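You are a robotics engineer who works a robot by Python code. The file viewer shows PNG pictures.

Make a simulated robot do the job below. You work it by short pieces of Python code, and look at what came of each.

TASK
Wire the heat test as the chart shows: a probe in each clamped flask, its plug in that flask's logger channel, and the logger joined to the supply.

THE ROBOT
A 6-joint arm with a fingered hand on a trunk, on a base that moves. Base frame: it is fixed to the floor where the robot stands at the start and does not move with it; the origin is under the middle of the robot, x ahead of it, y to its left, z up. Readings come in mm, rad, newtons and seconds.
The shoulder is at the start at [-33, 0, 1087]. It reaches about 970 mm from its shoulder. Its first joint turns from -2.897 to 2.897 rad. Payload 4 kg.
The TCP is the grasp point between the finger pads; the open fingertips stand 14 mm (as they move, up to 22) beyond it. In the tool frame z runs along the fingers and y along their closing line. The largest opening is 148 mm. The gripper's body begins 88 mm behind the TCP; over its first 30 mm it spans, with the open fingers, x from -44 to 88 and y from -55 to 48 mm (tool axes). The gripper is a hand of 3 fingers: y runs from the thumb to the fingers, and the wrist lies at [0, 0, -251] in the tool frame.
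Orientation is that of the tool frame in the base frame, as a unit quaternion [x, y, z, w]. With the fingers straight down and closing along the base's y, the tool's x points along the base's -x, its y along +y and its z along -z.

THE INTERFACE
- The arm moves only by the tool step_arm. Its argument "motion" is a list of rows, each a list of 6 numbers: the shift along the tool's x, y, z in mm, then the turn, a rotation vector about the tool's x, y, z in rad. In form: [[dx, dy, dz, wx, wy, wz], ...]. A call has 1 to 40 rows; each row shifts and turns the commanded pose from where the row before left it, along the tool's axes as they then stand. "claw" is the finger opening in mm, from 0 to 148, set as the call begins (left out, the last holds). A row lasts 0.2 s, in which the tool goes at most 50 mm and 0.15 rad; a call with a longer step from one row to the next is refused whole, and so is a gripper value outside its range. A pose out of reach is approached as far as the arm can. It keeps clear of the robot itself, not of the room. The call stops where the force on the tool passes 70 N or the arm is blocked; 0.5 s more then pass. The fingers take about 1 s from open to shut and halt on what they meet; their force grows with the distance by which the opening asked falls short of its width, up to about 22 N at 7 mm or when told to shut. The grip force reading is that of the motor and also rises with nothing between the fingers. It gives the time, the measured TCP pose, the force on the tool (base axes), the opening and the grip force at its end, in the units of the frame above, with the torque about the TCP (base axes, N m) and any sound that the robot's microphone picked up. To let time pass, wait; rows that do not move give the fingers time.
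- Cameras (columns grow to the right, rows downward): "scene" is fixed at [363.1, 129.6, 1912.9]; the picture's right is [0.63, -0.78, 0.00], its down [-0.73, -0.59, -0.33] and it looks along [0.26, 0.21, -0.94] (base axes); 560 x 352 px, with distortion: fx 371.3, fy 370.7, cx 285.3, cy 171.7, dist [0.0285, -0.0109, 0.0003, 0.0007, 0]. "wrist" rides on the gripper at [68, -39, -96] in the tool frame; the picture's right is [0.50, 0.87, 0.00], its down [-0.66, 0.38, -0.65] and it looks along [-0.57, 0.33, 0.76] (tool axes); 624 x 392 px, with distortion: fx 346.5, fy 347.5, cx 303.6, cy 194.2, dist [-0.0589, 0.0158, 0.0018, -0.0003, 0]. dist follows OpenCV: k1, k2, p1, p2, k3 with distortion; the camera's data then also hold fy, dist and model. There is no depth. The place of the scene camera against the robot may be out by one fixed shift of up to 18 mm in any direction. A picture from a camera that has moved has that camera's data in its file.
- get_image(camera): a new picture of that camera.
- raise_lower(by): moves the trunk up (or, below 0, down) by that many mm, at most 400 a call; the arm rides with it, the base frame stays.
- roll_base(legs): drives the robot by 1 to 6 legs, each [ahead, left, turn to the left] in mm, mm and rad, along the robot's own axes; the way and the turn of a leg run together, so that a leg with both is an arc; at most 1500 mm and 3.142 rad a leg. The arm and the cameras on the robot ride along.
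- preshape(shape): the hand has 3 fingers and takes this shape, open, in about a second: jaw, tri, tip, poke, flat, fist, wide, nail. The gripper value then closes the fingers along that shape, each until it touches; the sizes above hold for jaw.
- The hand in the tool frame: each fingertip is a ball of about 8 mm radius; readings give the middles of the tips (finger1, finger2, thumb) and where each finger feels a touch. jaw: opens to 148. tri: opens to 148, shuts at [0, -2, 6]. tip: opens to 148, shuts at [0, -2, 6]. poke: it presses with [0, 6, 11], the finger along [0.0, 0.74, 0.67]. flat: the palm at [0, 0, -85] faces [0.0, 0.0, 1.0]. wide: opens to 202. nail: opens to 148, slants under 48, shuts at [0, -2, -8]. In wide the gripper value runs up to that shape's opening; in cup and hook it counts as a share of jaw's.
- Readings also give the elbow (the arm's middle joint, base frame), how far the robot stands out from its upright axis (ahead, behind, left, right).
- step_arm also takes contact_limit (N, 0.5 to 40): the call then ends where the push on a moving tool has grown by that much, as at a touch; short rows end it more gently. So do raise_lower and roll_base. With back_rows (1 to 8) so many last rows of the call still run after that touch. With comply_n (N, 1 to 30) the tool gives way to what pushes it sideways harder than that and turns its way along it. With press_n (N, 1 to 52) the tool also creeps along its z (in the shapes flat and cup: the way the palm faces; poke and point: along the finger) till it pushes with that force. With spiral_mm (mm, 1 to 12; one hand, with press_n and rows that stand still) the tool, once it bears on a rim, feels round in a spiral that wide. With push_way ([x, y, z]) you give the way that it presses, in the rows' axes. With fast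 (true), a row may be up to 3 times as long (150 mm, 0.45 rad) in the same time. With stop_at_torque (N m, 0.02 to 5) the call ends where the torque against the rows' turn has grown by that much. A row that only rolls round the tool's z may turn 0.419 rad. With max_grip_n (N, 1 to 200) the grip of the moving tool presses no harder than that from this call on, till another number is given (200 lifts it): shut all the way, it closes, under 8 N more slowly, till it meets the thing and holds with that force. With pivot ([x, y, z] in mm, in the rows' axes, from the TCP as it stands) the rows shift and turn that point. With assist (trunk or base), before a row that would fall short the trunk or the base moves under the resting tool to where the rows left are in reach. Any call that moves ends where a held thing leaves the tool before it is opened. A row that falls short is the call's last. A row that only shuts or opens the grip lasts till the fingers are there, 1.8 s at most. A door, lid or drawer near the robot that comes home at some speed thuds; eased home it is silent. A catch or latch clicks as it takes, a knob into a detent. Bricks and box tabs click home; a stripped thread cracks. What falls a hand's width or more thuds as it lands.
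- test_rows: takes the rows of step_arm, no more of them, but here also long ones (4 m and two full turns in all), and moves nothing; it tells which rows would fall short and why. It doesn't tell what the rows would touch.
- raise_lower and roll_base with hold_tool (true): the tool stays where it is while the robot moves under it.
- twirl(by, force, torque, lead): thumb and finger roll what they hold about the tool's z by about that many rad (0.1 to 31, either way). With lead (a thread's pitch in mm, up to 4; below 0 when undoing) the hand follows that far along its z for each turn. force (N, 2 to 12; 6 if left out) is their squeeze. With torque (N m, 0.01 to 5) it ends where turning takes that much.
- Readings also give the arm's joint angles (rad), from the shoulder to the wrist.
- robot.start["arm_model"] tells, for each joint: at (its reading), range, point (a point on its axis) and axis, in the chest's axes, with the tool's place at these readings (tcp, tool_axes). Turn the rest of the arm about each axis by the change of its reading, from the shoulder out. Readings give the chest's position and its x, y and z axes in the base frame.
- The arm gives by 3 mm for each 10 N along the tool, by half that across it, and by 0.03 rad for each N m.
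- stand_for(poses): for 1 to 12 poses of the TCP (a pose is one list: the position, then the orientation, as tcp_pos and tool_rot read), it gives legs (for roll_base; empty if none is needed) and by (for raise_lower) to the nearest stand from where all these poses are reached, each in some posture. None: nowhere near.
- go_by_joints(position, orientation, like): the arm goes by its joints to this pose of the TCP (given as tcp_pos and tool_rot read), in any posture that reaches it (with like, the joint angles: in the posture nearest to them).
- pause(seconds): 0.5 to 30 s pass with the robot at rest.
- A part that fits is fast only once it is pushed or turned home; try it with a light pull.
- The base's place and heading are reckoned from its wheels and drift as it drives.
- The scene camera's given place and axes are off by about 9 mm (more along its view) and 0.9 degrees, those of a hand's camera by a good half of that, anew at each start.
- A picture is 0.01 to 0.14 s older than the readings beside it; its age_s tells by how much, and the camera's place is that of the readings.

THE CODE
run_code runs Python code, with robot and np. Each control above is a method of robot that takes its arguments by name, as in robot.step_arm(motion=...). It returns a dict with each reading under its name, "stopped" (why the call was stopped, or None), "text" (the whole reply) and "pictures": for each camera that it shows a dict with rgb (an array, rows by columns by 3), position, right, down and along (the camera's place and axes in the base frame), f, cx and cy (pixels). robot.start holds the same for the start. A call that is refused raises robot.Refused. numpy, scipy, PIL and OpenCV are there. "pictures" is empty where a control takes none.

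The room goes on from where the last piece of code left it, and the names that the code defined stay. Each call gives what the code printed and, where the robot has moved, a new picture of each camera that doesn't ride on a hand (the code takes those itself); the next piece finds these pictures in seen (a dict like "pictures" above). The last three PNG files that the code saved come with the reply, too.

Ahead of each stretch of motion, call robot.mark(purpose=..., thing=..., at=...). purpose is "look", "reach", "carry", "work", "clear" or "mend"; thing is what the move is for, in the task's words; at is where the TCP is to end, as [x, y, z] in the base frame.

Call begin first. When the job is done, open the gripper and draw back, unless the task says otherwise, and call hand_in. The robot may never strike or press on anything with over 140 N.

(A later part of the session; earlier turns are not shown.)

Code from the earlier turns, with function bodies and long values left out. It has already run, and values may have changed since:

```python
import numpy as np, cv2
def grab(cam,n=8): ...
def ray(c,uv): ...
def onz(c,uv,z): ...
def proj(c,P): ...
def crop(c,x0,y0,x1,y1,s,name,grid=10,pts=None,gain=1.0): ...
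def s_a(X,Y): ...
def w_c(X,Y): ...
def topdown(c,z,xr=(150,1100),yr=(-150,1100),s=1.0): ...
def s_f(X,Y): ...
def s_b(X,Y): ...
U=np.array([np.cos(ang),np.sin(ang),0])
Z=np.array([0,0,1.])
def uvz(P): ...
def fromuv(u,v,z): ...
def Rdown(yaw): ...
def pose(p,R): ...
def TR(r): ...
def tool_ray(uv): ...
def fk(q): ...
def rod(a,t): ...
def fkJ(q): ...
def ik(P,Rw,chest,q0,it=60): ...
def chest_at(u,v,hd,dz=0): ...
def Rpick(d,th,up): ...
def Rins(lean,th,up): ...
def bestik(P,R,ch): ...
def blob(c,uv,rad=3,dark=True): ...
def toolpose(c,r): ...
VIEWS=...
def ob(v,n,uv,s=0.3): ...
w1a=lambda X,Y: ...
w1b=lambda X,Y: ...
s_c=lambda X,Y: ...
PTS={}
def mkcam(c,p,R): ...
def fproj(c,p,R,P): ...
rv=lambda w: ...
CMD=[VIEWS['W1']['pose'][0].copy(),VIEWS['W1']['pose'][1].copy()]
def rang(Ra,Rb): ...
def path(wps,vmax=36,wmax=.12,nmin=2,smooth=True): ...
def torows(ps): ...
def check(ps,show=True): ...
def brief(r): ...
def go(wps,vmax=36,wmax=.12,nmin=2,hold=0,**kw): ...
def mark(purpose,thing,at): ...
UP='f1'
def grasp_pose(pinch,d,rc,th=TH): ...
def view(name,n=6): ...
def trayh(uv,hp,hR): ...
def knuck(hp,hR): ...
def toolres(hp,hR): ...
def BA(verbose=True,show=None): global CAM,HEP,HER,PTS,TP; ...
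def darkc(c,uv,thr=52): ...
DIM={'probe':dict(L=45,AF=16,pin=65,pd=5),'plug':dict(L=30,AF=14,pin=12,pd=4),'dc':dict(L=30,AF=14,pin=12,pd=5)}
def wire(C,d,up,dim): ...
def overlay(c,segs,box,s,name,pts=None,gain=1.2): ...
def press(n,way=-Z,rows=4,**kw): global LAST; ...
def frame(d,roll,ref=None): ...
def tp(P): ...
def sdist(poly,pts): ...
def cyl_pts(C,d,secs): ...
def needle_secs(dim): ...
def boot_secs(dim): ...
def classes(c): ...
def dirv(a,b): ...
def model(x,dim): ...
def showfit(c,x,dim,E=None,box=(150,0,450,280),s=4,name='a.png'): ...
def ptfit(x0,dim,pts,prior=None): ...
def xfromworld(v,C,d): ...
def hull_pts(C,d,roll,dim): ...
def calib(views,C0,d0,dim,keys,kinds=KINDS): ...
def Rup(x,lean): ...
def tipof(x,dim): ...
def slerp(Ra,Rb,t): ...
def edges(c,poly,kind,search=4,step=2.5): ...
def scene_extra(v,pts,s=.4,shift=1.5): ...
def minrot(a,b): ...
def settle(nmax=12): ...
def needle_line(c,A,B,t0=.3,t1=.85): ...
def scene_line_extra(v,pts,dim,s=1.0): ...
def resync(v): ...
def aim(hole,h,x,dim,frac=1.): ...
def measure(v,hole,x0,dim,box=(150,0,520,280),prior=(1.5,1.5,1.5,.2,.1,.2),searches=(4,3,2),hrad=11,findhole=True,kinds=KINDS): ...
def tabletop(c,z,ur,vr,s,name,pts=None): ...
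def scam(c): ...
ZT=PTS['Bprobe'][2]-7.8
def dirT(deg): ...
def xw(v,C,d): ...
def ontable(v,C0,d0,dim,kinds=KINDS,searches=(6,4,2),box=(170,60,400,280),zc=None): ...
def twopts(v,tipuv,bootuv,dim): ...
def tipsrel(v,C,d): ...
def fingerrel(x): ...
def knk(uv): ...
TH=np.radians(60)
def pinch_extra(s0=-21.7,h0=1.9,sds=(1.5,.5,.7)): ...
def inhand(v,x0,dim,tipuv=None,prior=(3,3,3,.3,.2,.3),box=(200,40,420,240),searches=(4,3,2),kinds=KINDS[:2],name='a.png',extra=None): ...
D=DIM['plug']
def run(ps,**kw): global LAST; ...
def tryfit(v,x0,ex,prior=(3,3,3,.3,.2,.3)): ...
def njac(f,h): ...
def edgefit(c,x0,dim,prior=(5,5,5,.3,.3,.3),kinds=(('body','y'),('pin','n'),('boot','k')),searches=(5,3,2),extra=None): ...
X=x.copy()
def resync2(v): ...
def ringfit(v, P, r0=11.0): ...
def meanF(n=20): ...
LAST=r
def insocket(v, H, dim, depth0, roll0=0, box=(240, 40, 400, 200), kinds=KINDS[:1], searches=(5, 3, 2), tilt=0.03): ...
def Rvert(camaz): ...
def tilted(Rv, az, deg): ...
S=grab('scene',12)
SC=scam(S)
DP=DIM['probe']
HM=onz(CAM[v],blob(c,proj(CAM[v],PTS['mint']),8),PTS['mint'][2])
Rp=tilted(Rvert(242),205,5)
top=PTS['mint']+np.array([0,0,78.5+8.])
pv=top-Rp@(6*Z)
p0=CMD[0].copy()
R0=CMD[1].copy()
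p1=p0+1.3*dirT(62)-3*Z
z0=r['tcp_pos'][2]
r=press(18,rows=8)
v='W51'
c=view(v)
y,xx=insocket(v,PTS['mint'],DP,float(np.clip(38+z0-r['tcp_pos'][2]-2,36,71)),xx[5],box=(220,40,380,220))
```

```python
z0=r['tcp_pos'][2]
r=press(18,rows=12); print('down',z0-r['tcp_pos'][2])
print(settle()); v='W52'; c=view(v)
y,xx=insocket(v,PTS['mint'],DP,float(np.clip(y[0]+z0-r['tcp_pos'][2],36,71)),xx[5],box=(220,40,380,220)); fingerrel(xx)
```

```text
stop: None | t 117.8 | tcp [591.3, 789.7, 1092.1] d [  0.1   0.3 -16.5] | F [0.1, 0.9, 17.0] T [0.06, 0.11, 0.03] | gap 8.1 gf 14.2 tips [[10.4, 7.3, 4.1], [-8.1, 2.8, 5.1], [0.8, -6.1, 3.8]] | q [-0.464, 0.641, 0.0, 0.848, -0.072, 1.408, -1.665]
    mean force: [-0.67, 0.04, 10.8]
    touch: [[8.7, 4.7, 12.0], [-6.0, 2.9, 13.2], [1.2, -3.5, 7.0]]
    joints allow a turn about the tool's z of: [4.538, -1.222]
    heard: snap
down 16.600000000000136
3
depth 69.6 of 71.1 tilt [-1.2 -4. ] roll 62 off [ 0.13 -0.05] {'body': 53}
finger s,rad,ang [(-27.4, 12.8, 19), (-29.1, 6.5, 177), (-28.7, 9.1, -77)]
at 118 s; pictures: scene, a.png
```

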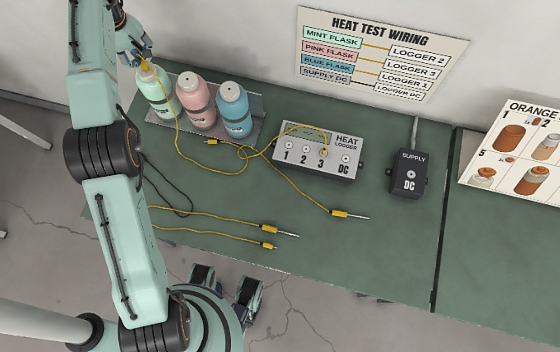

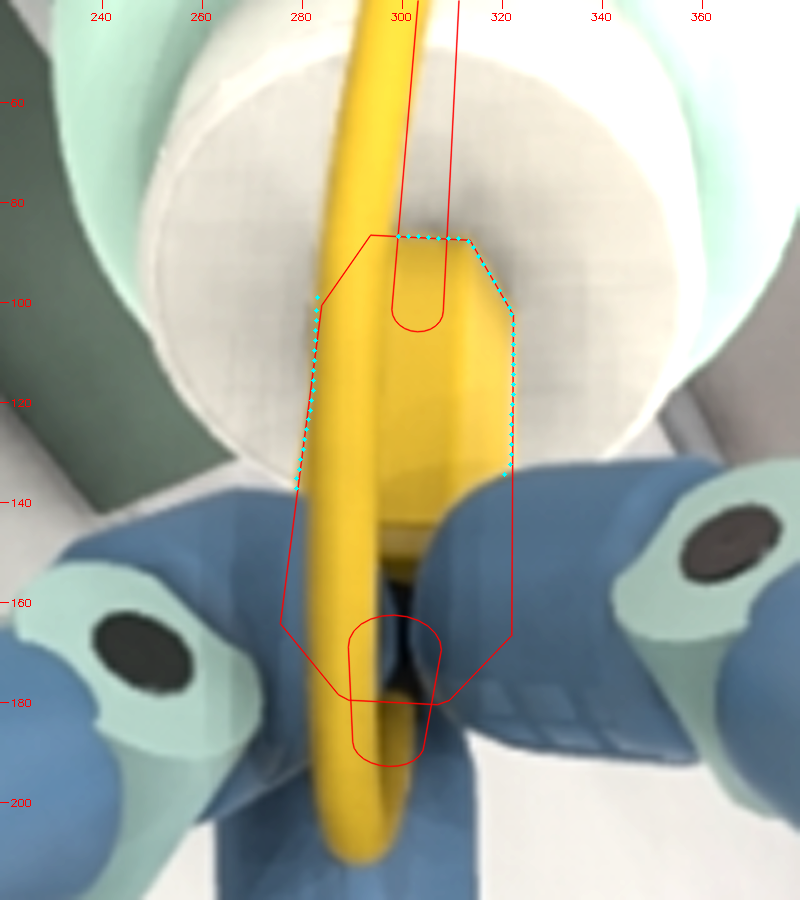

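```python
CMD[0],CMD[1]=TR(LAST); CMD[0]=CMD[0]-5*Z; p0=CMD[0].copy(); R0=CMD[1].copy()
Rd=tilted(Rvert(172),-8,4); f2=np.array([-.866*68,34,6.]); ph=fromuv(803,297,ZT+8+34)-Rd@f2
print(uvz(ph))
mark('clear',"probe in the mint flask",p0+60*Z)
r=run([(p0+4*Z,R0),(p0+8*Z,R0),(p0+22*Z,R0),(p0+42*Z,R0),(p0+58*Z,R0)],claw=50)
mark('reach',"plug of the mint flask's lead",ph)
r=go([(fromuv(790,420,1150),tilted(Rvert(220),205,6)),(fromuv(728,325,1040),tilted(Rvert(180),205,2)),(ph+60*Z-6*U,Rd),(ph,Rd)],vmax=40,claw=120)
print(settle()); v='W53'; c=view(v); crop(c,0,0,624,392,2,'w.png',grid=50,gain=1.2)
tabletop(CAM[v],ZT+6.5,(720,860),(200,380),6,'t.png')
```

```text
[736.24162716 306.38140522 852.98708626]
stop: None | t 119.4 | tcp [589.6, 790.4, 1141.2] d [-1.7  0.7 -3.9] | F [-0.7, 0.0, 0.1] T [-0.01, 0.01, -0.03] | gap 49.3 gf 0.1 tips [[29.6, 18.0, 6.0], [-28.9, 16.1, 5.7], [0.3, -33.7, 5.7]] | q [-0.473, 0.686, 0.0, 0.62, -0.077, 1.599, -1.67]
    joints allow a turn about the tool's z of: [4.538, -1.222]
rows 16 margin 0.47 jump 0.19 err 0.0 min|j5| 0.72 [-0.22  0.52  0.    1.81 -0.02  0.72 -0.68]
stop: None | t 123.0 | tcp [543.1, 581.6, 850.9] d [-0.3 -2.  -2.1] | F [0.7, 0.1, -0.1] T [-0.01, -0.02, 0.01] | gap 119.2 gf 0.0 tips [[58.6, 33.0, 6.1], [-58.0, 33.7, 6.4], [0.2, -68.4, 6.3]] | q [-0.22, 0.522, 0.0, 1.815, -0.028, 0.723, -0.667]
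    joints allow a turn about the tool's z of: [3.665, -2.269]
1
at 123 s; pictures: scene, w.png, t.png
```

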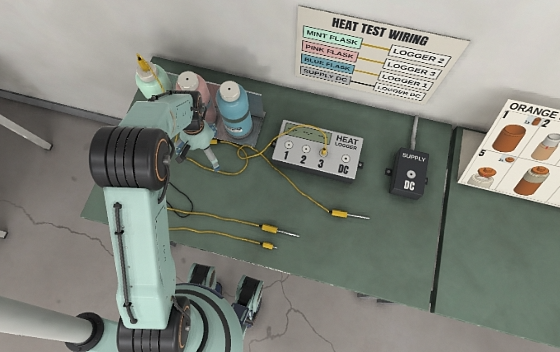

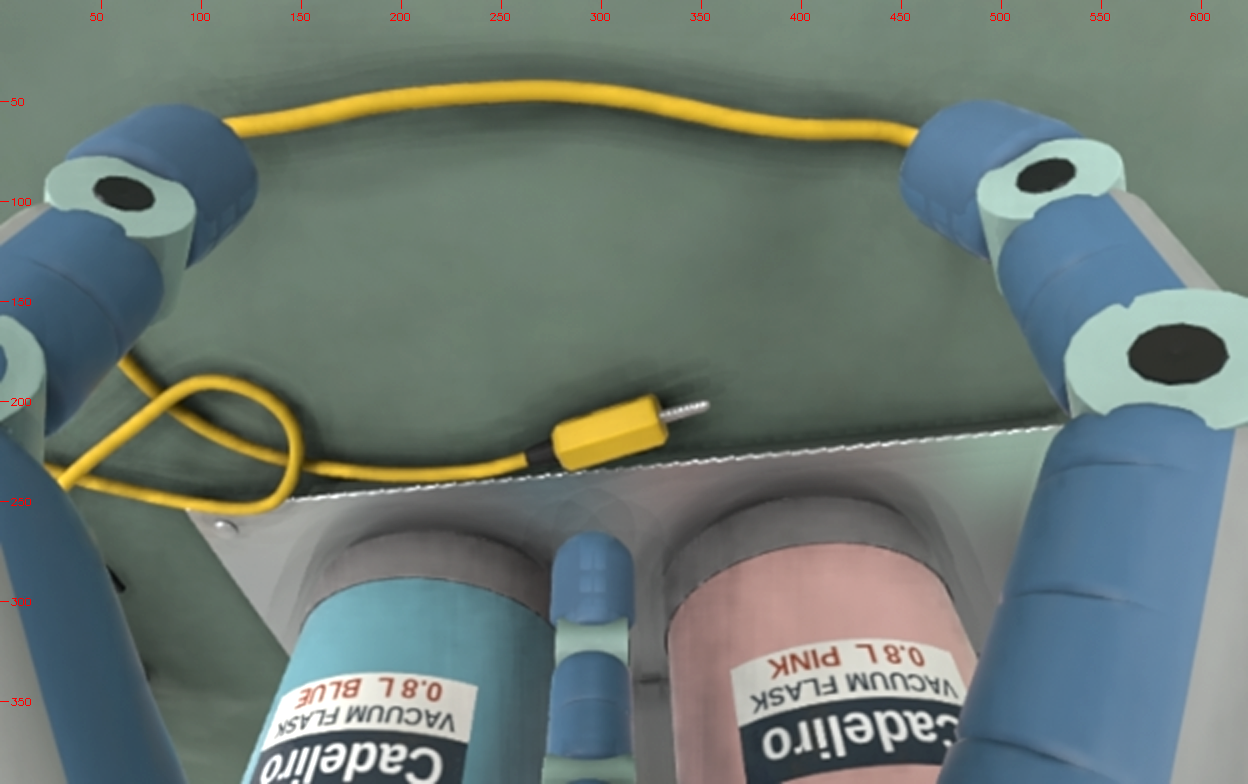

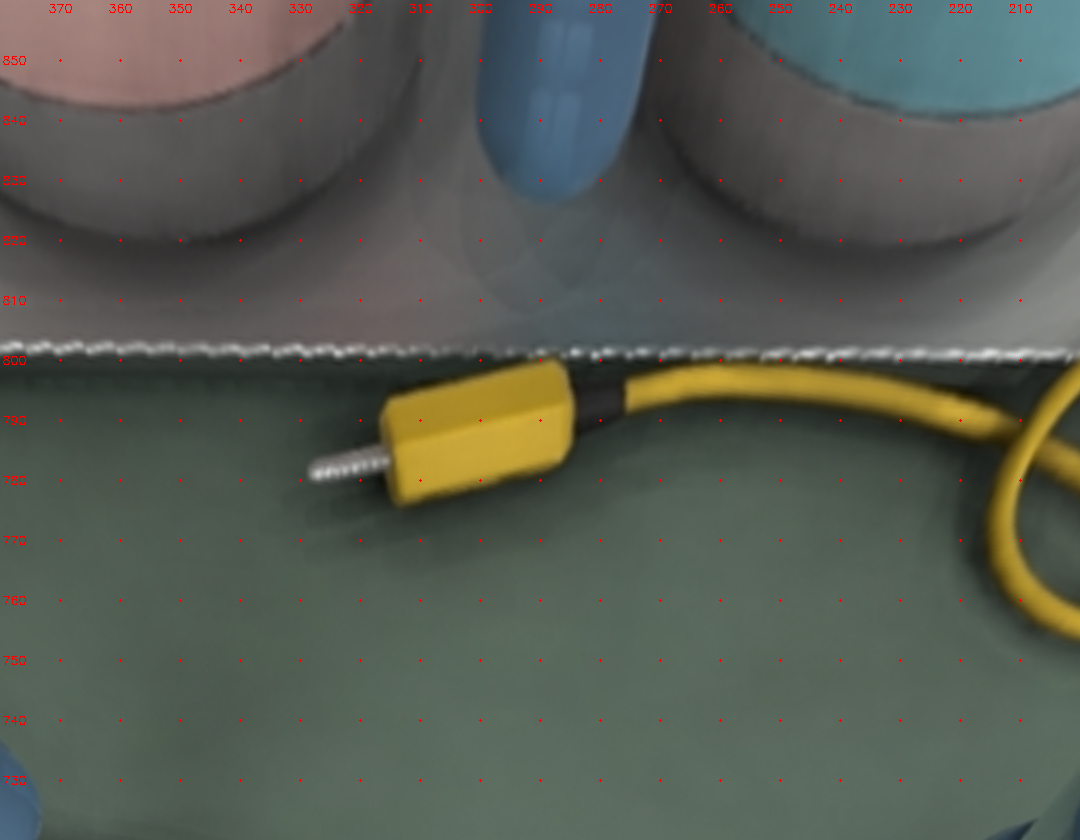

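```python
resync2(v); f2=np.array(LAST['fingertips'][1]); Rd=CMD[1].copy()
Cb,db=ontable(v,fromuv(788,300,ZT+6.5),dirT(103),D,box=(230,170,380,270))
tipat=lambda u_,v_,z_:(fromuv(u_,v_,z_)-Rd@f2,Rd)
mark('reach',"plug of the mint flask's lead",tipat(809,294.5,815.3)[0])
r=go([tipat(808.5,294.5,826),tipat(809,294.5,815.3)],vmax=9,contact_limit=5)
print('tip',uvz(TR(r)[0]+TR(r)[1]@f2).round(1))
mark('work',"plug of the mint flask's lead, drawn clear of the flasks",tipat(755,285,810.5)[0])
r=go([tipat(795,292.5,814.8),tipat(786,291,811.5),tipat(776,289,811)],vmax=6,contact_limit=6)
print(settle()); v='W54'; c=view(v); crop(c,120,60,480,330,3,'w.png',grid=50,gain=1.2); print('tip',uvz(VIEWS[v]['pose'][0]+Rd@f2).round(1))
tabletop(CAM[v],ZT+6.5,(720,820),(200,360),6,'t.png')
```

```text
on table [787.9 300.4 806.8] dir 103.3 {'body': 78, 'pin': 32, 'boot': 11}
rows 3 margin 0.77 jump 0.02 err 0.0 min|j5| 0.69 [-0.21  0.58  0.    1.78 -0.03  0.69 -0.67]
stop: None | t 124.6 | tcp [548.9, 584.5, 827.9] d [-2.   0.4  1.1] | F [0.4, -1.2, 0.0] T [0.01, 0.01, 0.01] | gap 119.2 gf 0.1 tips [[58.6, 33.0, 6.1], [-58.0, 33.7, 6.4], [0.2, -68.4, 6.3]] | q [-0.213, 0.581, 0.0, 1.787, -0.028, 0.689, -0.674]
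    joints allow a turn about the tool's z of: [3.665, -2.269]
tip [807.4 295.7 816.6]
rows 8 margin 0.66 jump 0.02 err 0.0 min|j5| 0.61 [-0.22  0.54  0.    1.91 -0.03  0.61 -0.67]
stop: None | t 126.7 | tcp [521.6, 564.8, 822.6] d [-1.5 -0.6  0.1] | F [0.2, -0.6, -1.0] T [-0.01, 0.02, 0.0] | gap 119.8 gf 0.1 tips [[58.6, 33.0, 6.1], [-59.0, 34.0, 6.4], [0.2, -68.4, 6.3]] | q [-0.216, 0.534, 0.0, 1.915, -0.033, 0.609, -0.667]
    joints allow a turn about the tool's z of: [3.665, -2.269]
2
tip [775.2 289.3 811.5]
at 127 s; pictures: scene, a.png, w.png, t.png
```

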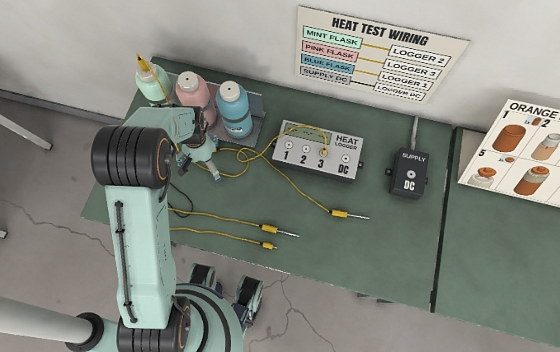

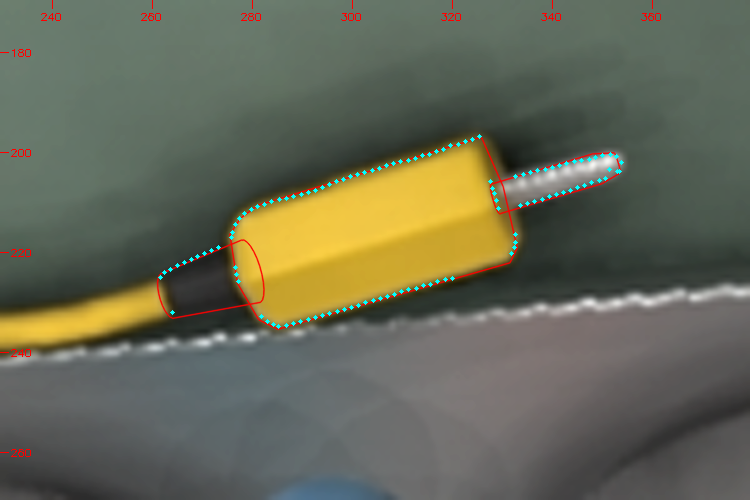

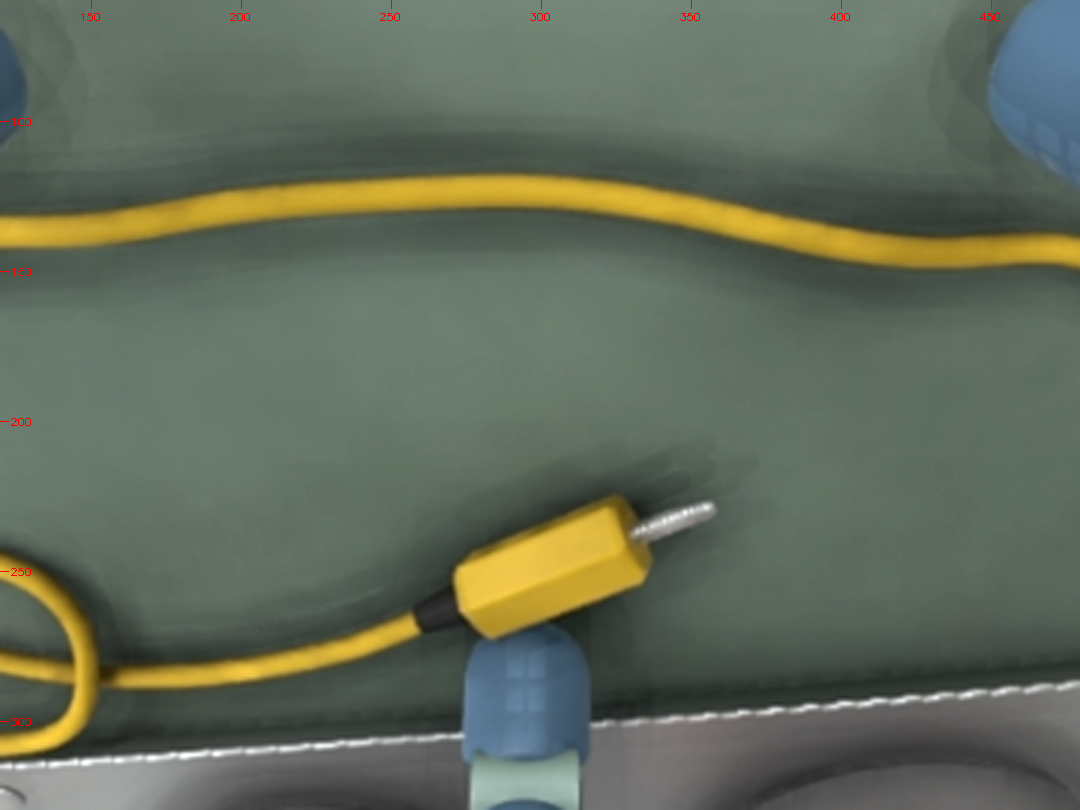

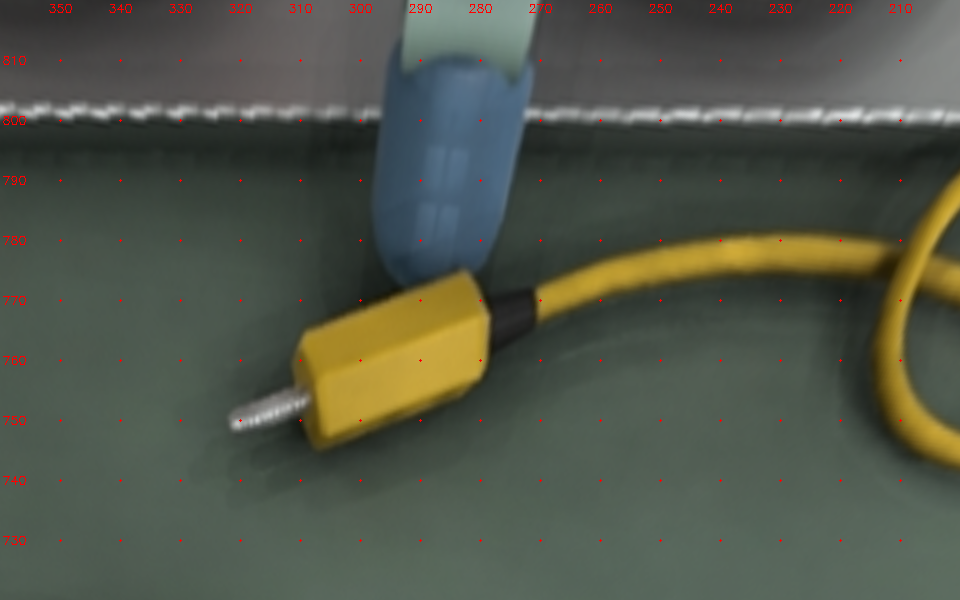

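```python
resync2(v); f2=np.array(LAST['fingertips'][1]); Rd=CMD[1].copy()
mark('work',"plug of the mint flask's lead, drawn clear of the flasks",tipat(735,258,809)[0])
r=go([tipat(783,279,811.5),tipat(784,263,809.5),tipat(765,259,809),tipat(738,259,809)],vmax=9,contact_limit=6)
print(settle()); v='W55'; c=view(v); print('tip',uvz(VIEWS[v]['pose'][0]+Rd@f2).round(1))
tabletop(CAM[v],ZT+6.5,(660,820),(150,360),5,'t.png')
```

```text
rows 11 margin 0.50 jump 0.03 err 0.1 min|j5| 0.52 [-0.17  0.47  0.    2.07 -0.03  0.52 -0.72]
stop: None | t 130.5 | tcp [501.1, 521.7, 820.5] d [ 1.2 -0.5  0.1] | F [-0.1, 0.8, -0.3] T [0.02, -0.02, -0.03] | gap 119.6 gf 0.0 tips [[58.6, 33.0, 6.1], [-59.7, 34.7, 6.5], [0.2, -68.4, 6.3]] | q [-0.166, 0.473, 0.0, 2.065, -0.03, 0.518, -0.717]
    joints allow a turn about the tool's z of: [3.665, -2.269]
1
tip [738.5 258.3 809. ]
at 131 s; pictures: scene, t.png
```

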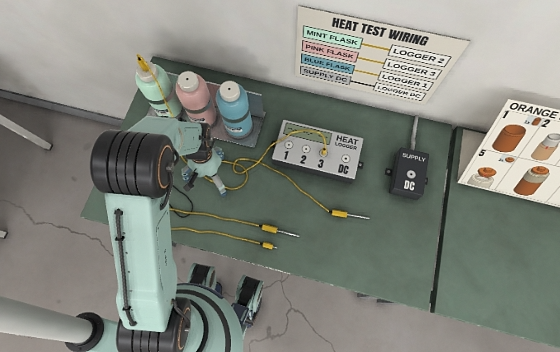

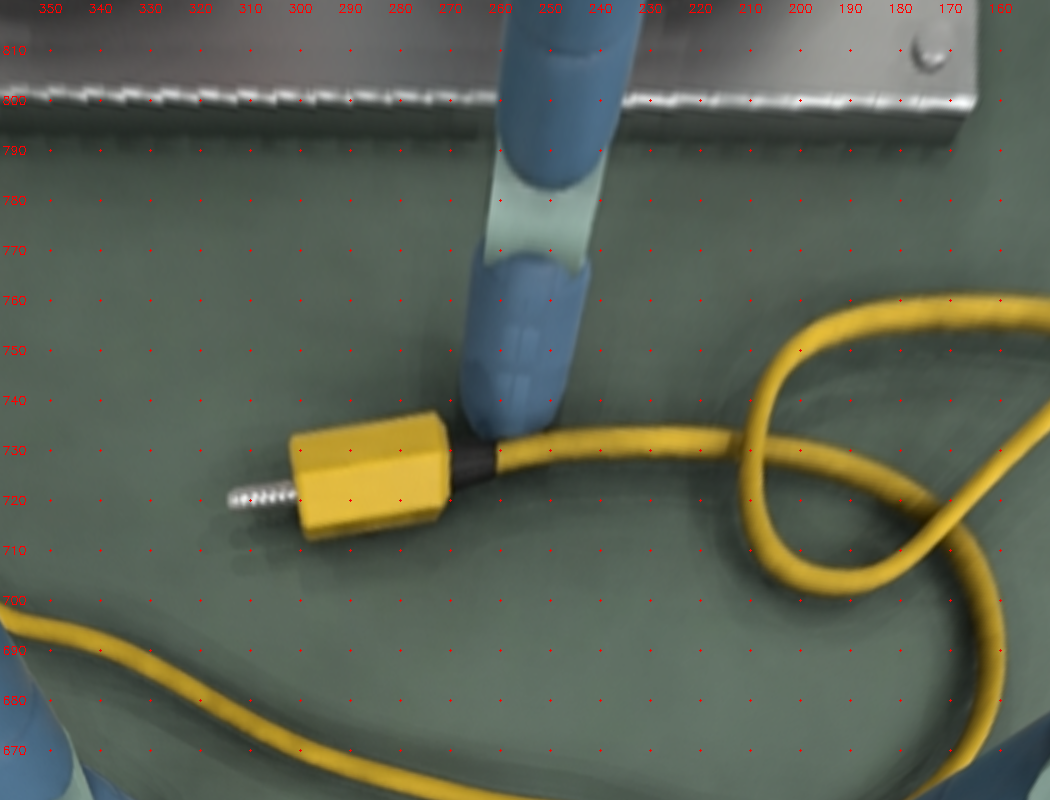

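```python
resync2(v)
Cb,db=ontable(v,fromuv(724.5,286,ZT+6.5),dirT(98),D,box=(270,200,440,320))
hd=dirT(93); pg,Rg=grasp_pose(np.r_[Cb[:2],ZT+8.7]-(D['L']/2+8.5)*db,hd,15,TH)
p0=CMD[0].copy(); R0=CMD[1].copy()
wps=[(p0+22*Z+3*U,R0),(.5*(p0+pg)+62*Z,slerp(R0,Rg,.45)),(pg+30*Z,slerp(R0,Rg,.95)),(pg+8*Z,Rg)]
ps=path(wps,vmax=22,wmax=.12); check(ps)
print([int(uvz(p+R@np.array([0,0,-251]))[2]) for p,R in ps], uvz(pg+Rg@np.array([0,0,-251])).round(0), uvz(pg+Rg@HEP).round(0))
Xn=X.copy()
for lean in (90,110,130):
    Ri=Rup(Xn,np.radians(lean)); pe=PTS['L2']+14*Z-Ri@tipof(Xn,D); sv=list(CMD); CMD[0],CMD[1]=ps[-1]
    p2=path([(pg+40*Z,Rg),(fromuv(735,170,915),slerp(Rg,Ri,.4)),(fromuv(790,30,930),slerp(Rg,Ri,.9)),(pe,Ri)]); CMD[0],CMD[1]=sv; print(lean,end=' '); check(ps+p2)
```

```text
on table [724.2 286.1 806.8] dir 98.4 {'body': 107, 'pin': 40, 'boot': 13}
rows 13 margin 0.50 jump 0.20 err 0.1 min|j5| 0.54 [ 0.3   0.84  0.    1.76  1.08  1.25 -1.73]
[1079, 1094, 1105, 1111, 1112, 1106, 1092, 1073, 1049, 1020, 988, 965, 951] [739.  45. 944.] [664. 196. 903.]
90 rows 30 margin 0.50 jump 0.20 err 0.1 min|j5| 0.54 [ 0.11  0.56  0.    1.58 -0.67  0.9  -0.03]
110 rows 29 margin 0.50 jump 0.21 err 0.1 min|j5| 0.54 [ 0.14  0.47  0.    1.77 -0.79  0.64 -0.23]
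130 rows 30 margin 0.50 jump 0.26 err 0.1 min|j5| 0.38 [ 0.2   0.4   0.    1.91 -0.87  0.38 -0.49]
at 131 s; pictures: a.png
```

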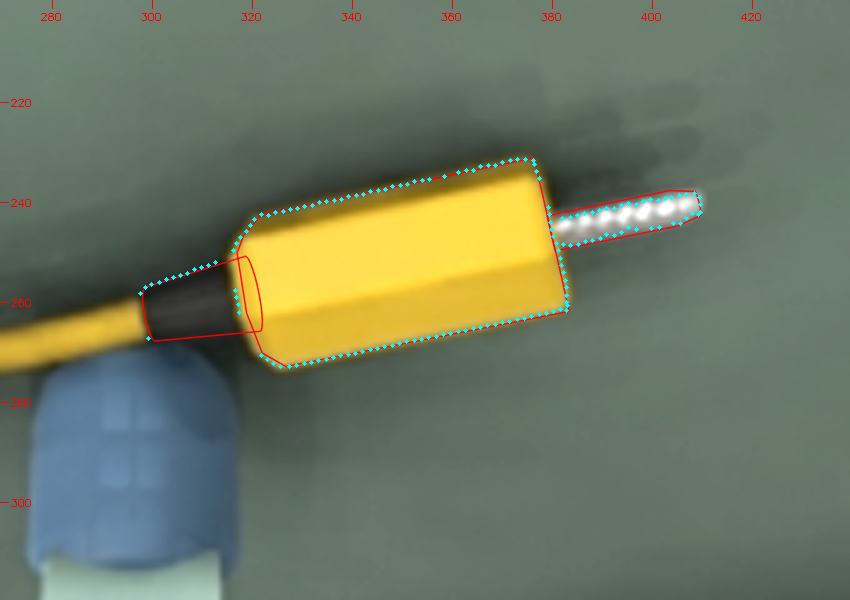

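```python
mark('reach',"plug of the mint flask's lead",pg)
r=run(ps[:2]); r=run(ps[2:],claw=14.5)
print(settle()); v='W56'; c=view(v); crop(c,0,0,624,392,2,'w.png',grid=50,gain=1.2)
Cb,db=ontable(v,Cb,db,D,box=(220,60,400,220)); tipsrel(v,Cb,db)
```

```text
stop: None | t 131.5 | tcp [502.9, 521.6, 844.4] d [-0.8 -1.5  0.5] | F [-0.4, -0.8, 0.6] T [-0.02, -0.01, 0.01] | gap 119.6 gf 0.2 tips [[58.6, 33.0, 6.1], [-59.7, 34.7, 6.5], [0.2, -68.4, 6.3]] | q [-0.157, 0.424, 0.0, 2.056, 0.002, 0.576, -0.756]
    joints allow a turn about the tool's z of: [3.665, -2.269]
stop: None | t 134.3 | tcp [554.2, 540.4, 826.4] d [ 0.2  0.8 -0.1] | F [-0.5, 0.1, 1.0] T [0.0, 0.02, -0.02] | gap 13.7 gf 0.1 tips [[12.9, 6.1, 5.7], [-12.2, 6.6, 6.5], [0.5, -14.7, 6.2]] | q [0.297, 0.846, 0.0, 1.751, 1.073, 1.251, -1.721]
    touch: [-, [-13.1, 2.3, 15.2], -]
    joints allow a turn about the tool's z of: [4.712, -1.222]
1
on table [729.7 285.5 806.8] dir 111.7 {'body': 39, 'pin': 22, 'boot': 0}
tips s,lat,h [[-9.3, 6.9, 28.9], [-23.0, -2.2, 9.9], [-15.2, 21.4, 10.4]]
at 134 s; pictures: scene, w.png, a.png
```

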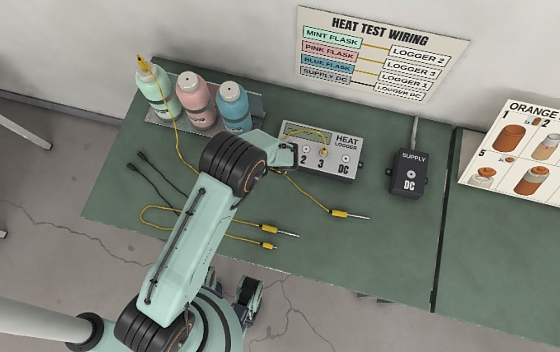

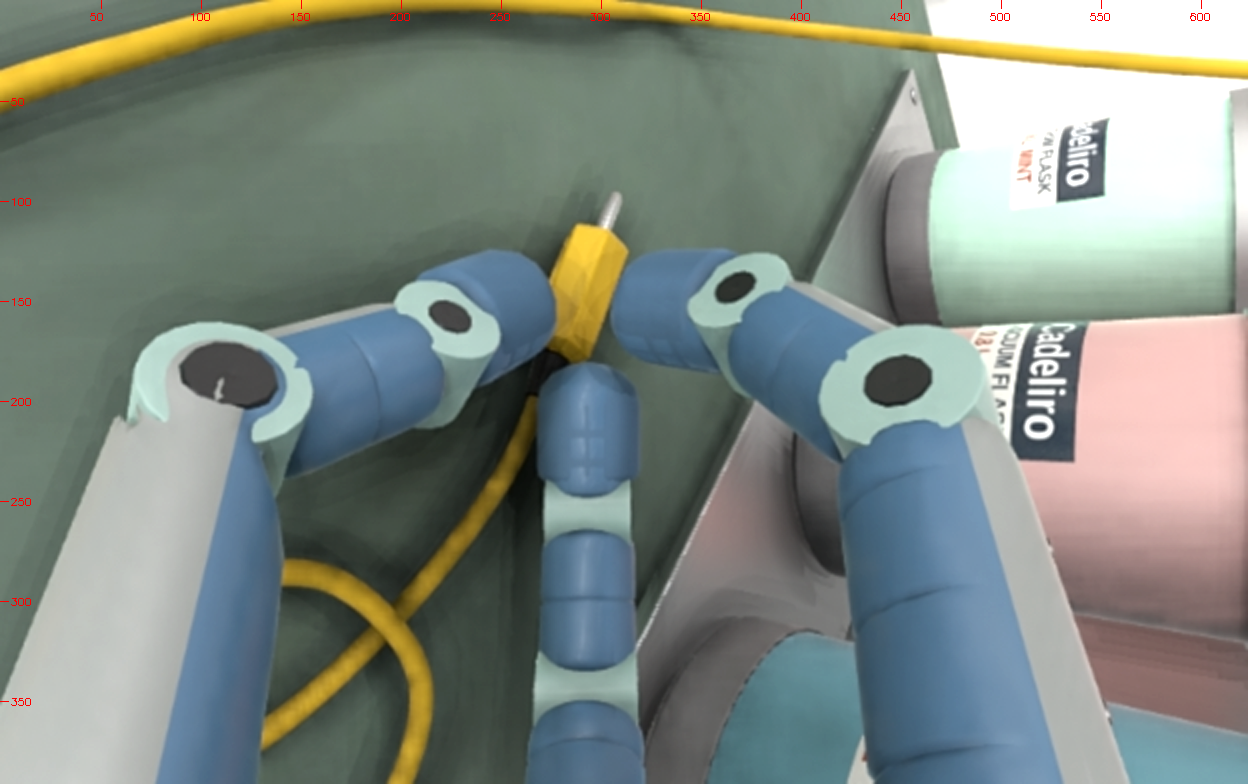

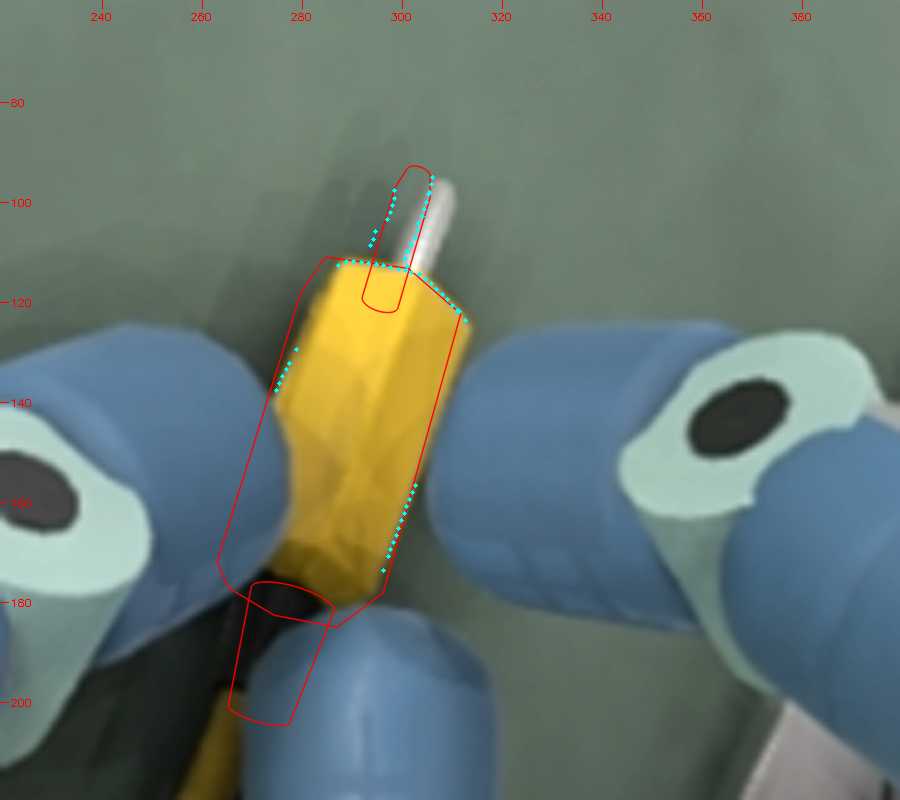

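```python
C0,d0=twopts(v,(308.5,96),(266,199),D); print(uvz(C0),np.degrees(np.arctan2(*uvz(d0)[1::-1])))
Cb,db=ontable(v,C0,d0,D,box=(220,60,400,220),searches=(3,2,2)); tipsrel(v,Cb,db)
tabletop(CAM[v],ZT+5,(680,790),(170,340),6,'t.png')
```

```text
len 54.8 53.21924149178463
[729.38625595 286.20794596 806.7528838 ] 104.56107893601148
on table [730.1 286.  806.8] dir 105.2 {'body': 61, 'pin': 27, 'boot': 0}
tips s,lat,h [[-10.4, 6.3, 28.9], [-22.9, -4.3, 9.9], [-17.9, 20.0, 10.4]]
at 134 s; pictures: a.png, t.png
```

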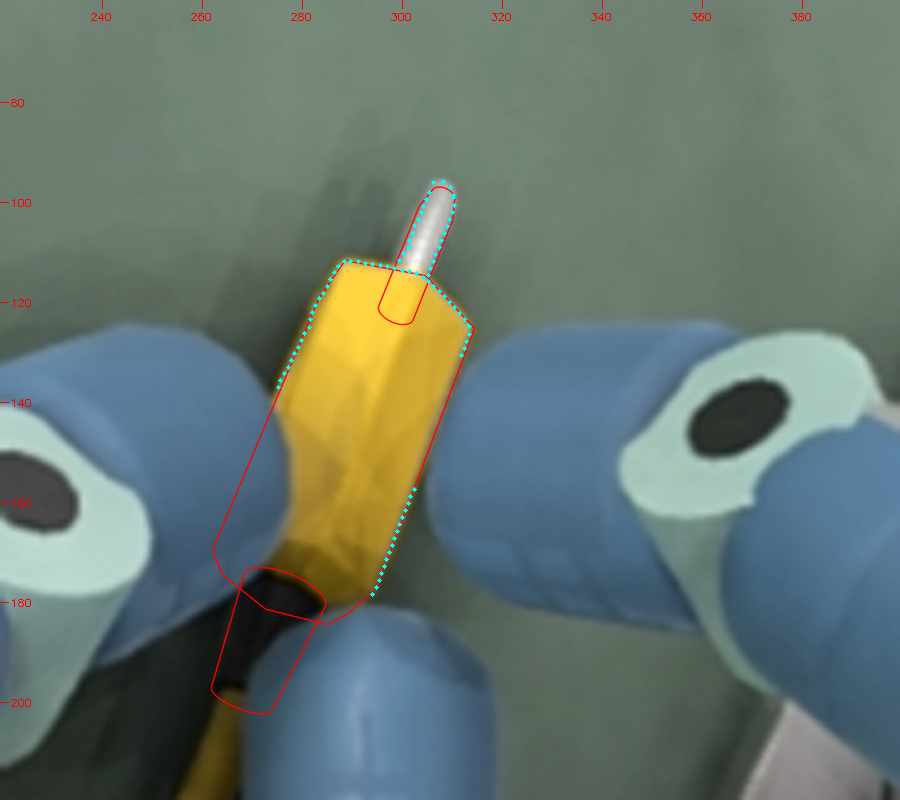

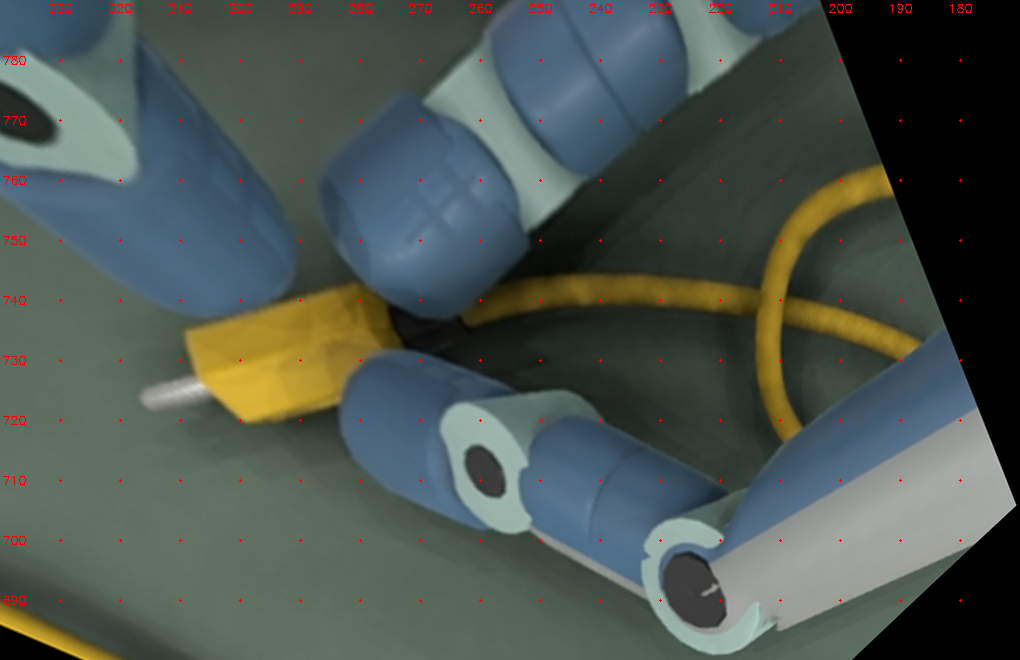

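```python
resync2(v)
def midtips(): t=np.array(LAST['fingertips']); return (t[1]+t[2])/2
def pinchpose(C,d,R,s=-23.8,h=2.2,lat=0): return C+s*d+lat*np.cross(Z,d)+h*Z-R@midtips()
Rg=Rpick(dirT(97.5),TH,UP); pg=pinchpose(Cb,db,Rg)
p0=CMD[0].copy()
r=go([(p0+.45*(pg+8*Z-p0)+2*Z,slerp(CMD[1],Rg,.5)),(pg+7.5*Z,Rg)],vmax=4,wmax=.04,contact_limit=5)
print(settle()); v='W57'; c=view(v)
Cb,db=ontable(v,Cb,db,D,box=(220,60,400,220),searches=(5,3,2)); tipsrel(v,Cb,db)
```

```text
rows 3 margin 0.71 jump 0.03 err 0.0 min|j5| 1.27 [ 0.28  0.88  0.    1.66  1.01  1.3  -1.69]
stop: None | t 135.2 | tcp [561.5, 541.5, 826.5] d [-1.5 -1.3  0.7] | F [0.4, -0.2, 0.1] T [-0.04, 0.02, 0.04] | gap 13.7 gf 0.1 tips [[13.7, 7.9, 6.3], [-13.0, 6.7, 5.8], [0.5, -14.7, 6.2]] | q [0.284, 0.876, 0.0, 1.665, 1.012, 1.297, -1.695]
    joints allow a turn about the tool's z of: [4.712, -1.222]
2
on table [729.2 284.4 806.8] dir 105.6 {'body': 91, 'pin': 25, 'boot': 1}
tips s,lat,h [[-12.0, -2.2, 29.9], [-25.9, -12.7, 9.7], [-21.5, 12.2, 10.3]]
at 135 s; pictures: scene, a.png
```

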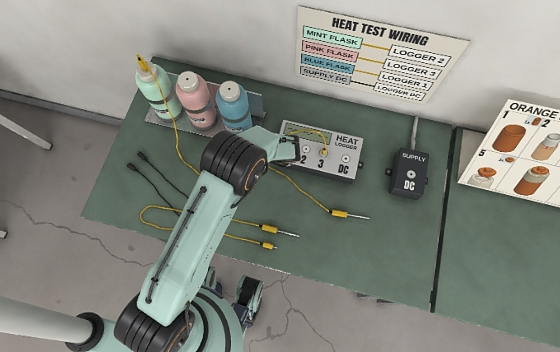

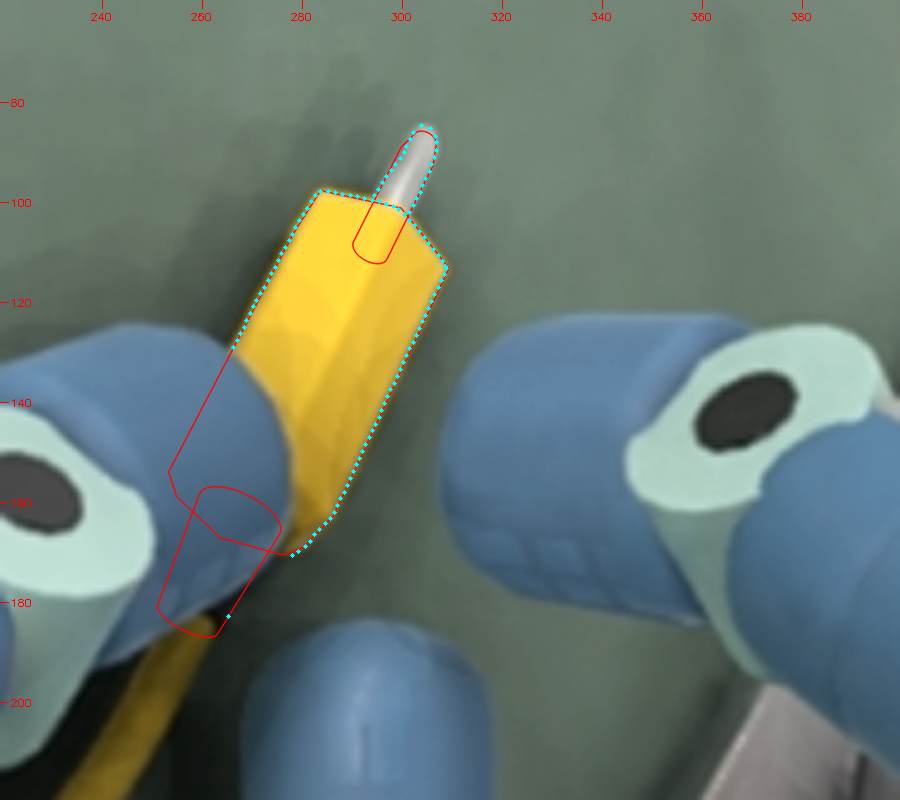

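```python
p0=CMD[0].copy(); R0=CMD[1].copy()
r=run([(p0-h*Z-.4*db*min(1,h/4),R0) for h in (2.5,5,6.5,7.5,8.5,9.5,10.5,11.5)],contact_limit=4)
p,R=TR(r); print('tip heights',((np.array(r['fingertips'])@R.T+p)[:,2]-ZT).round(1))
p1=CMD[0].copy(); R1=CMD[1].copy()
r=run([(p1-2*Z,R1)]*2); p,R=TR(r); print('tip heights',((np.array(r['fingertips'])@R.T+p)[:,2]-ZT).round(1))
v='W58'; c=view(v); Cb,db=ontable(v,Cb,db,D,box=(220,60,400,220),searches=(4,3,2)); tipsrel(v,Cb,db)
```

```text
stop: stopped in row 8: the force on the tool changed by as much as was asked; the commanded pose now lies on the row's line, as far along as the tool got | t 137.3 | tcp [562.0, 542.8, 817.7] d [0. 0. 0.] | F [0.7, -1.0, 0.5] T [0.06, -0.05, -0.01] | gap 14.8 gf 0.0 tips [[13.7, 7.9, 6.3], [-12.4, 8.1, 6.5], [-0.2, -15.3, 5.5]] | q [0.284, 0.895, 0.0, 1.656, 1.016, 1.292, -1.703]
    touch: [-, [-34.6, 12.3, -3.9], [-5.2, -15.6, 14.9]]
    joints allow a turn about the tool's z of: [4.712, -1.222]
    stopped in row 8: the force on the tool changed by as much as was asked; the commanded pose now lies on the row's line, as far along as the tool got
tip heights [28.   8.5  7.9]
stop: None | t 137.8 | tcp [561.8, 542.5, 817.5] d [-0.2 -0.3  1.8] | F [-0.3, -0.2, 6.0] T [0.0, 0.05, -0.01] | gap 14.8 gf 0.1 tips [[13.7, 7.9, 6.3], [-12.4, 8.1, 6.5], [0.1, -13.3, 5.1]] | q [0.284, 0.897, 0.0, 1.655, 1.016, 1.293, -1.703]
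    touch: [-, [-33.9, 12.5, -4.3], [-5.5, -15.6, 15.0]]
    joints allow a turn about the tool's z of: [4.712, -1.222]
tip heights [27.8  8.3  8.9]
on table [729.1 284.3 806.8] dir 105.5 {'body': 80, 'pin': 26, 'boot': 8}
tips s,lat,h [[-11.9, -2.4, 20.6], [-24.8, -14.0, 1.1], [-22.4, 10.7, 1.8]]
at 138 s; pictures: scene, a.png
```

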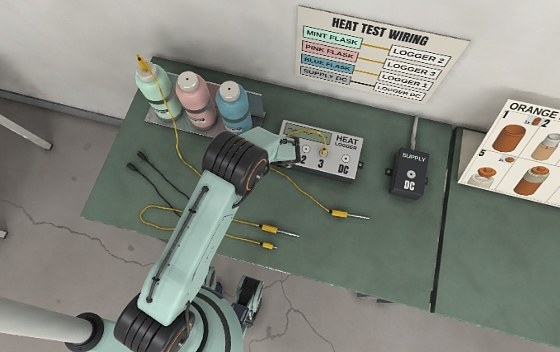

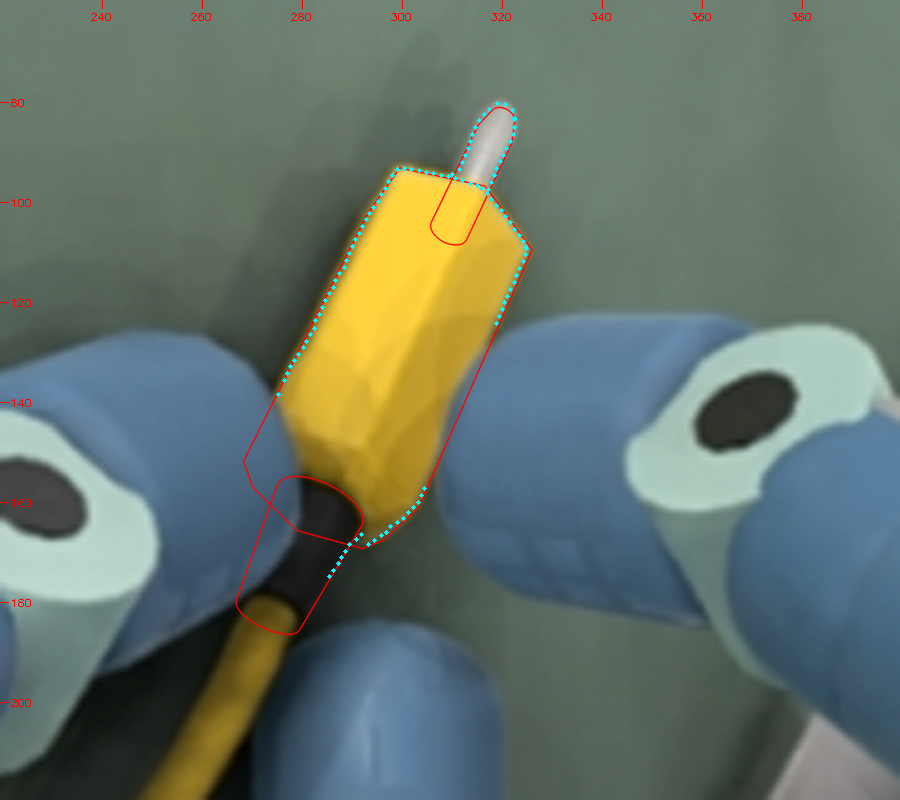

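```python
p1=CMD[0].copy(); R1=CMD[1].copy()
r=run([(p1-.5*Z,R1)]*3,claw=0,max_grip_n=7.5)
mark('carry',"plug of the mint flask's lead, to logger channel 2",PTS['L2']+68*Z)
p1=CMD[0].copy()
r=run([(p1+h*Z,R1) for h in (4,9,14,19,24)])
print(settle()); v='W59'; c=view(v); x=inhand(v,X,D,box=(220,40,400,220),extra=pinch_extra(h0=4.5,sds=(1.5,.7,1.5)),searches=(8,4,2)); fingerrel(x)
```

```text
stop: None | t 138.9 | tcp [562.0, 541.9, 816.2] d [ 0.  -0.9  1. ] | F [0.9, -0.7, 2.6] T [0.04, 0.04, 0.0] | gap 1.1 gf 7.5 tips [[6.0, 3.1, 6.3], [-8.4, 6.2, 6.3], [0.2, -8.8, 5.5]] | q [0.284, 0.901, 0.0, 1.651, 1.016, 1.292, -1.705]
    mean force: [0.26, -0.94, 3.94]
    touch: [[3.9, 0.5, 11.8], [-6.6, 0.9, 7.0], [-2.6, -4.1, 7.3]]
    joints allow a turn about the tool's z of: [4.712, -1.222]
stop: None | t 140.4 | tcp [562.5, 542.2, 837.4] d [ 0.5 -0.6 -1.8] | F [-0.6, 0.0, 0.4] T [-0.03, 0.03, -0.01] | gap 1.1 gf 3.2 tips [[4.8, 2.3, 5.1], [-8.4, 6.2, 6.3], [0.2, -8.8, 5.5]] | q [0.286, 0.848, 0.0, 1.677, 1.007, 1.306, -1.682]
    touch: [-, [-4.7, 2.4, 7.2], [-0.9, -3.6, 7.4]]
    joints allow a turn about the tool's z of: [4.538, -1.222]
1
x [ 4.2  1.2 28.7] [62.2 -4.7 -5.3] ex [-1.7  0.3 -0.9] {'body': 41, 'pin': 21} tip [726.7 314.7 825.5] d [-0.21   0.977 -0.04 ]
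finger s,rad,ang [(-20.4, 12.0, 88), (-24.6, 9.1, 163), (-23.9, 9.3, 24)]
at 140 s; pictures: scene, a.png
```

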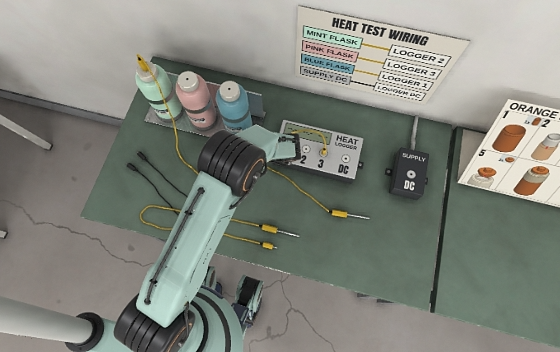

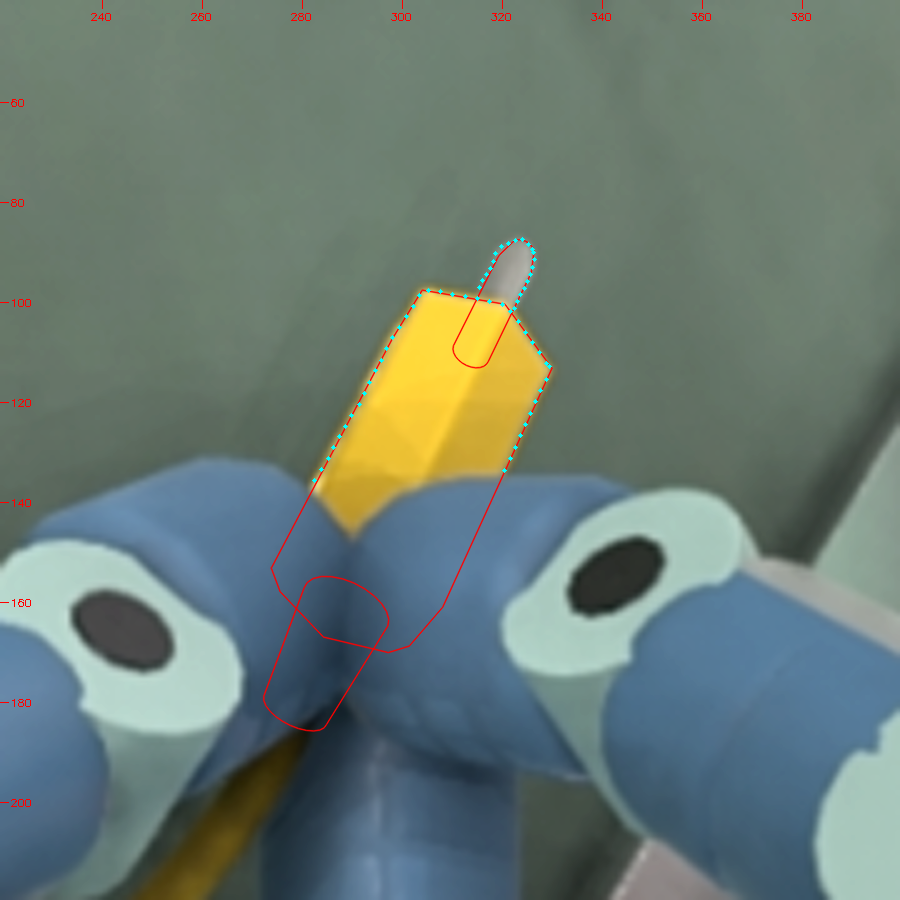

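```python
resync2(v); X=x.copy(); hole=fromuv(819.6,-.4,854.2)
Ri=Rup(X,np.radians(105)); pe=hole+14*Z-Ri@tipof(X,D); R1=CMD[1].copy()
wps=[(fromuv(742,235,890),slerp(R1,Ri,.2)),(fromuv(775,125,938),slerp(R1,Ri,.6)),(fromuv(810,25,938),slerp(R1,Ri,.95)),(pe,Ri)]
r=go(wps,vmax=24,wmax=.1)
print(settle()); v='W60'; c=view(v); crop(c,0,0,624,392,2,'w.png',grid=50,gain=1.1,pts=[tp(tipof(X,D)),proj(CAM[v],hole)])
```

```text
rows 18 margin 0.73 jump 0.15 err 0.0 min|j5| 0.71 [ 0.14  0.49  0.    1.7  -0.69  0.71 -0.24]
stop: None | t 144.5 | tcp [739.7, 347.1, 923.8] d [-0.6  0.6 -0.1] | F [-0.1, 0.0, 0.4] T [-0.02, 0.03, -0.01] | gap 0.0 gf 3.5 tips [[4.8, 2.3, 5.1], [-8.4, 6.2, 6.3], [-0.2, -10.0, 7.2]] | q [0.143, 0.494, 0.0, 1.695, -0.681, 0.714, -0.246]
    touch: [-, [-3.8, 2.3, 6.8], [-0.6, -2.8, 7.3]]
    joints allow a turn about the tool's z of: [3.142, -2.618]
2
at 145 s; pictures: scene, w.png
```

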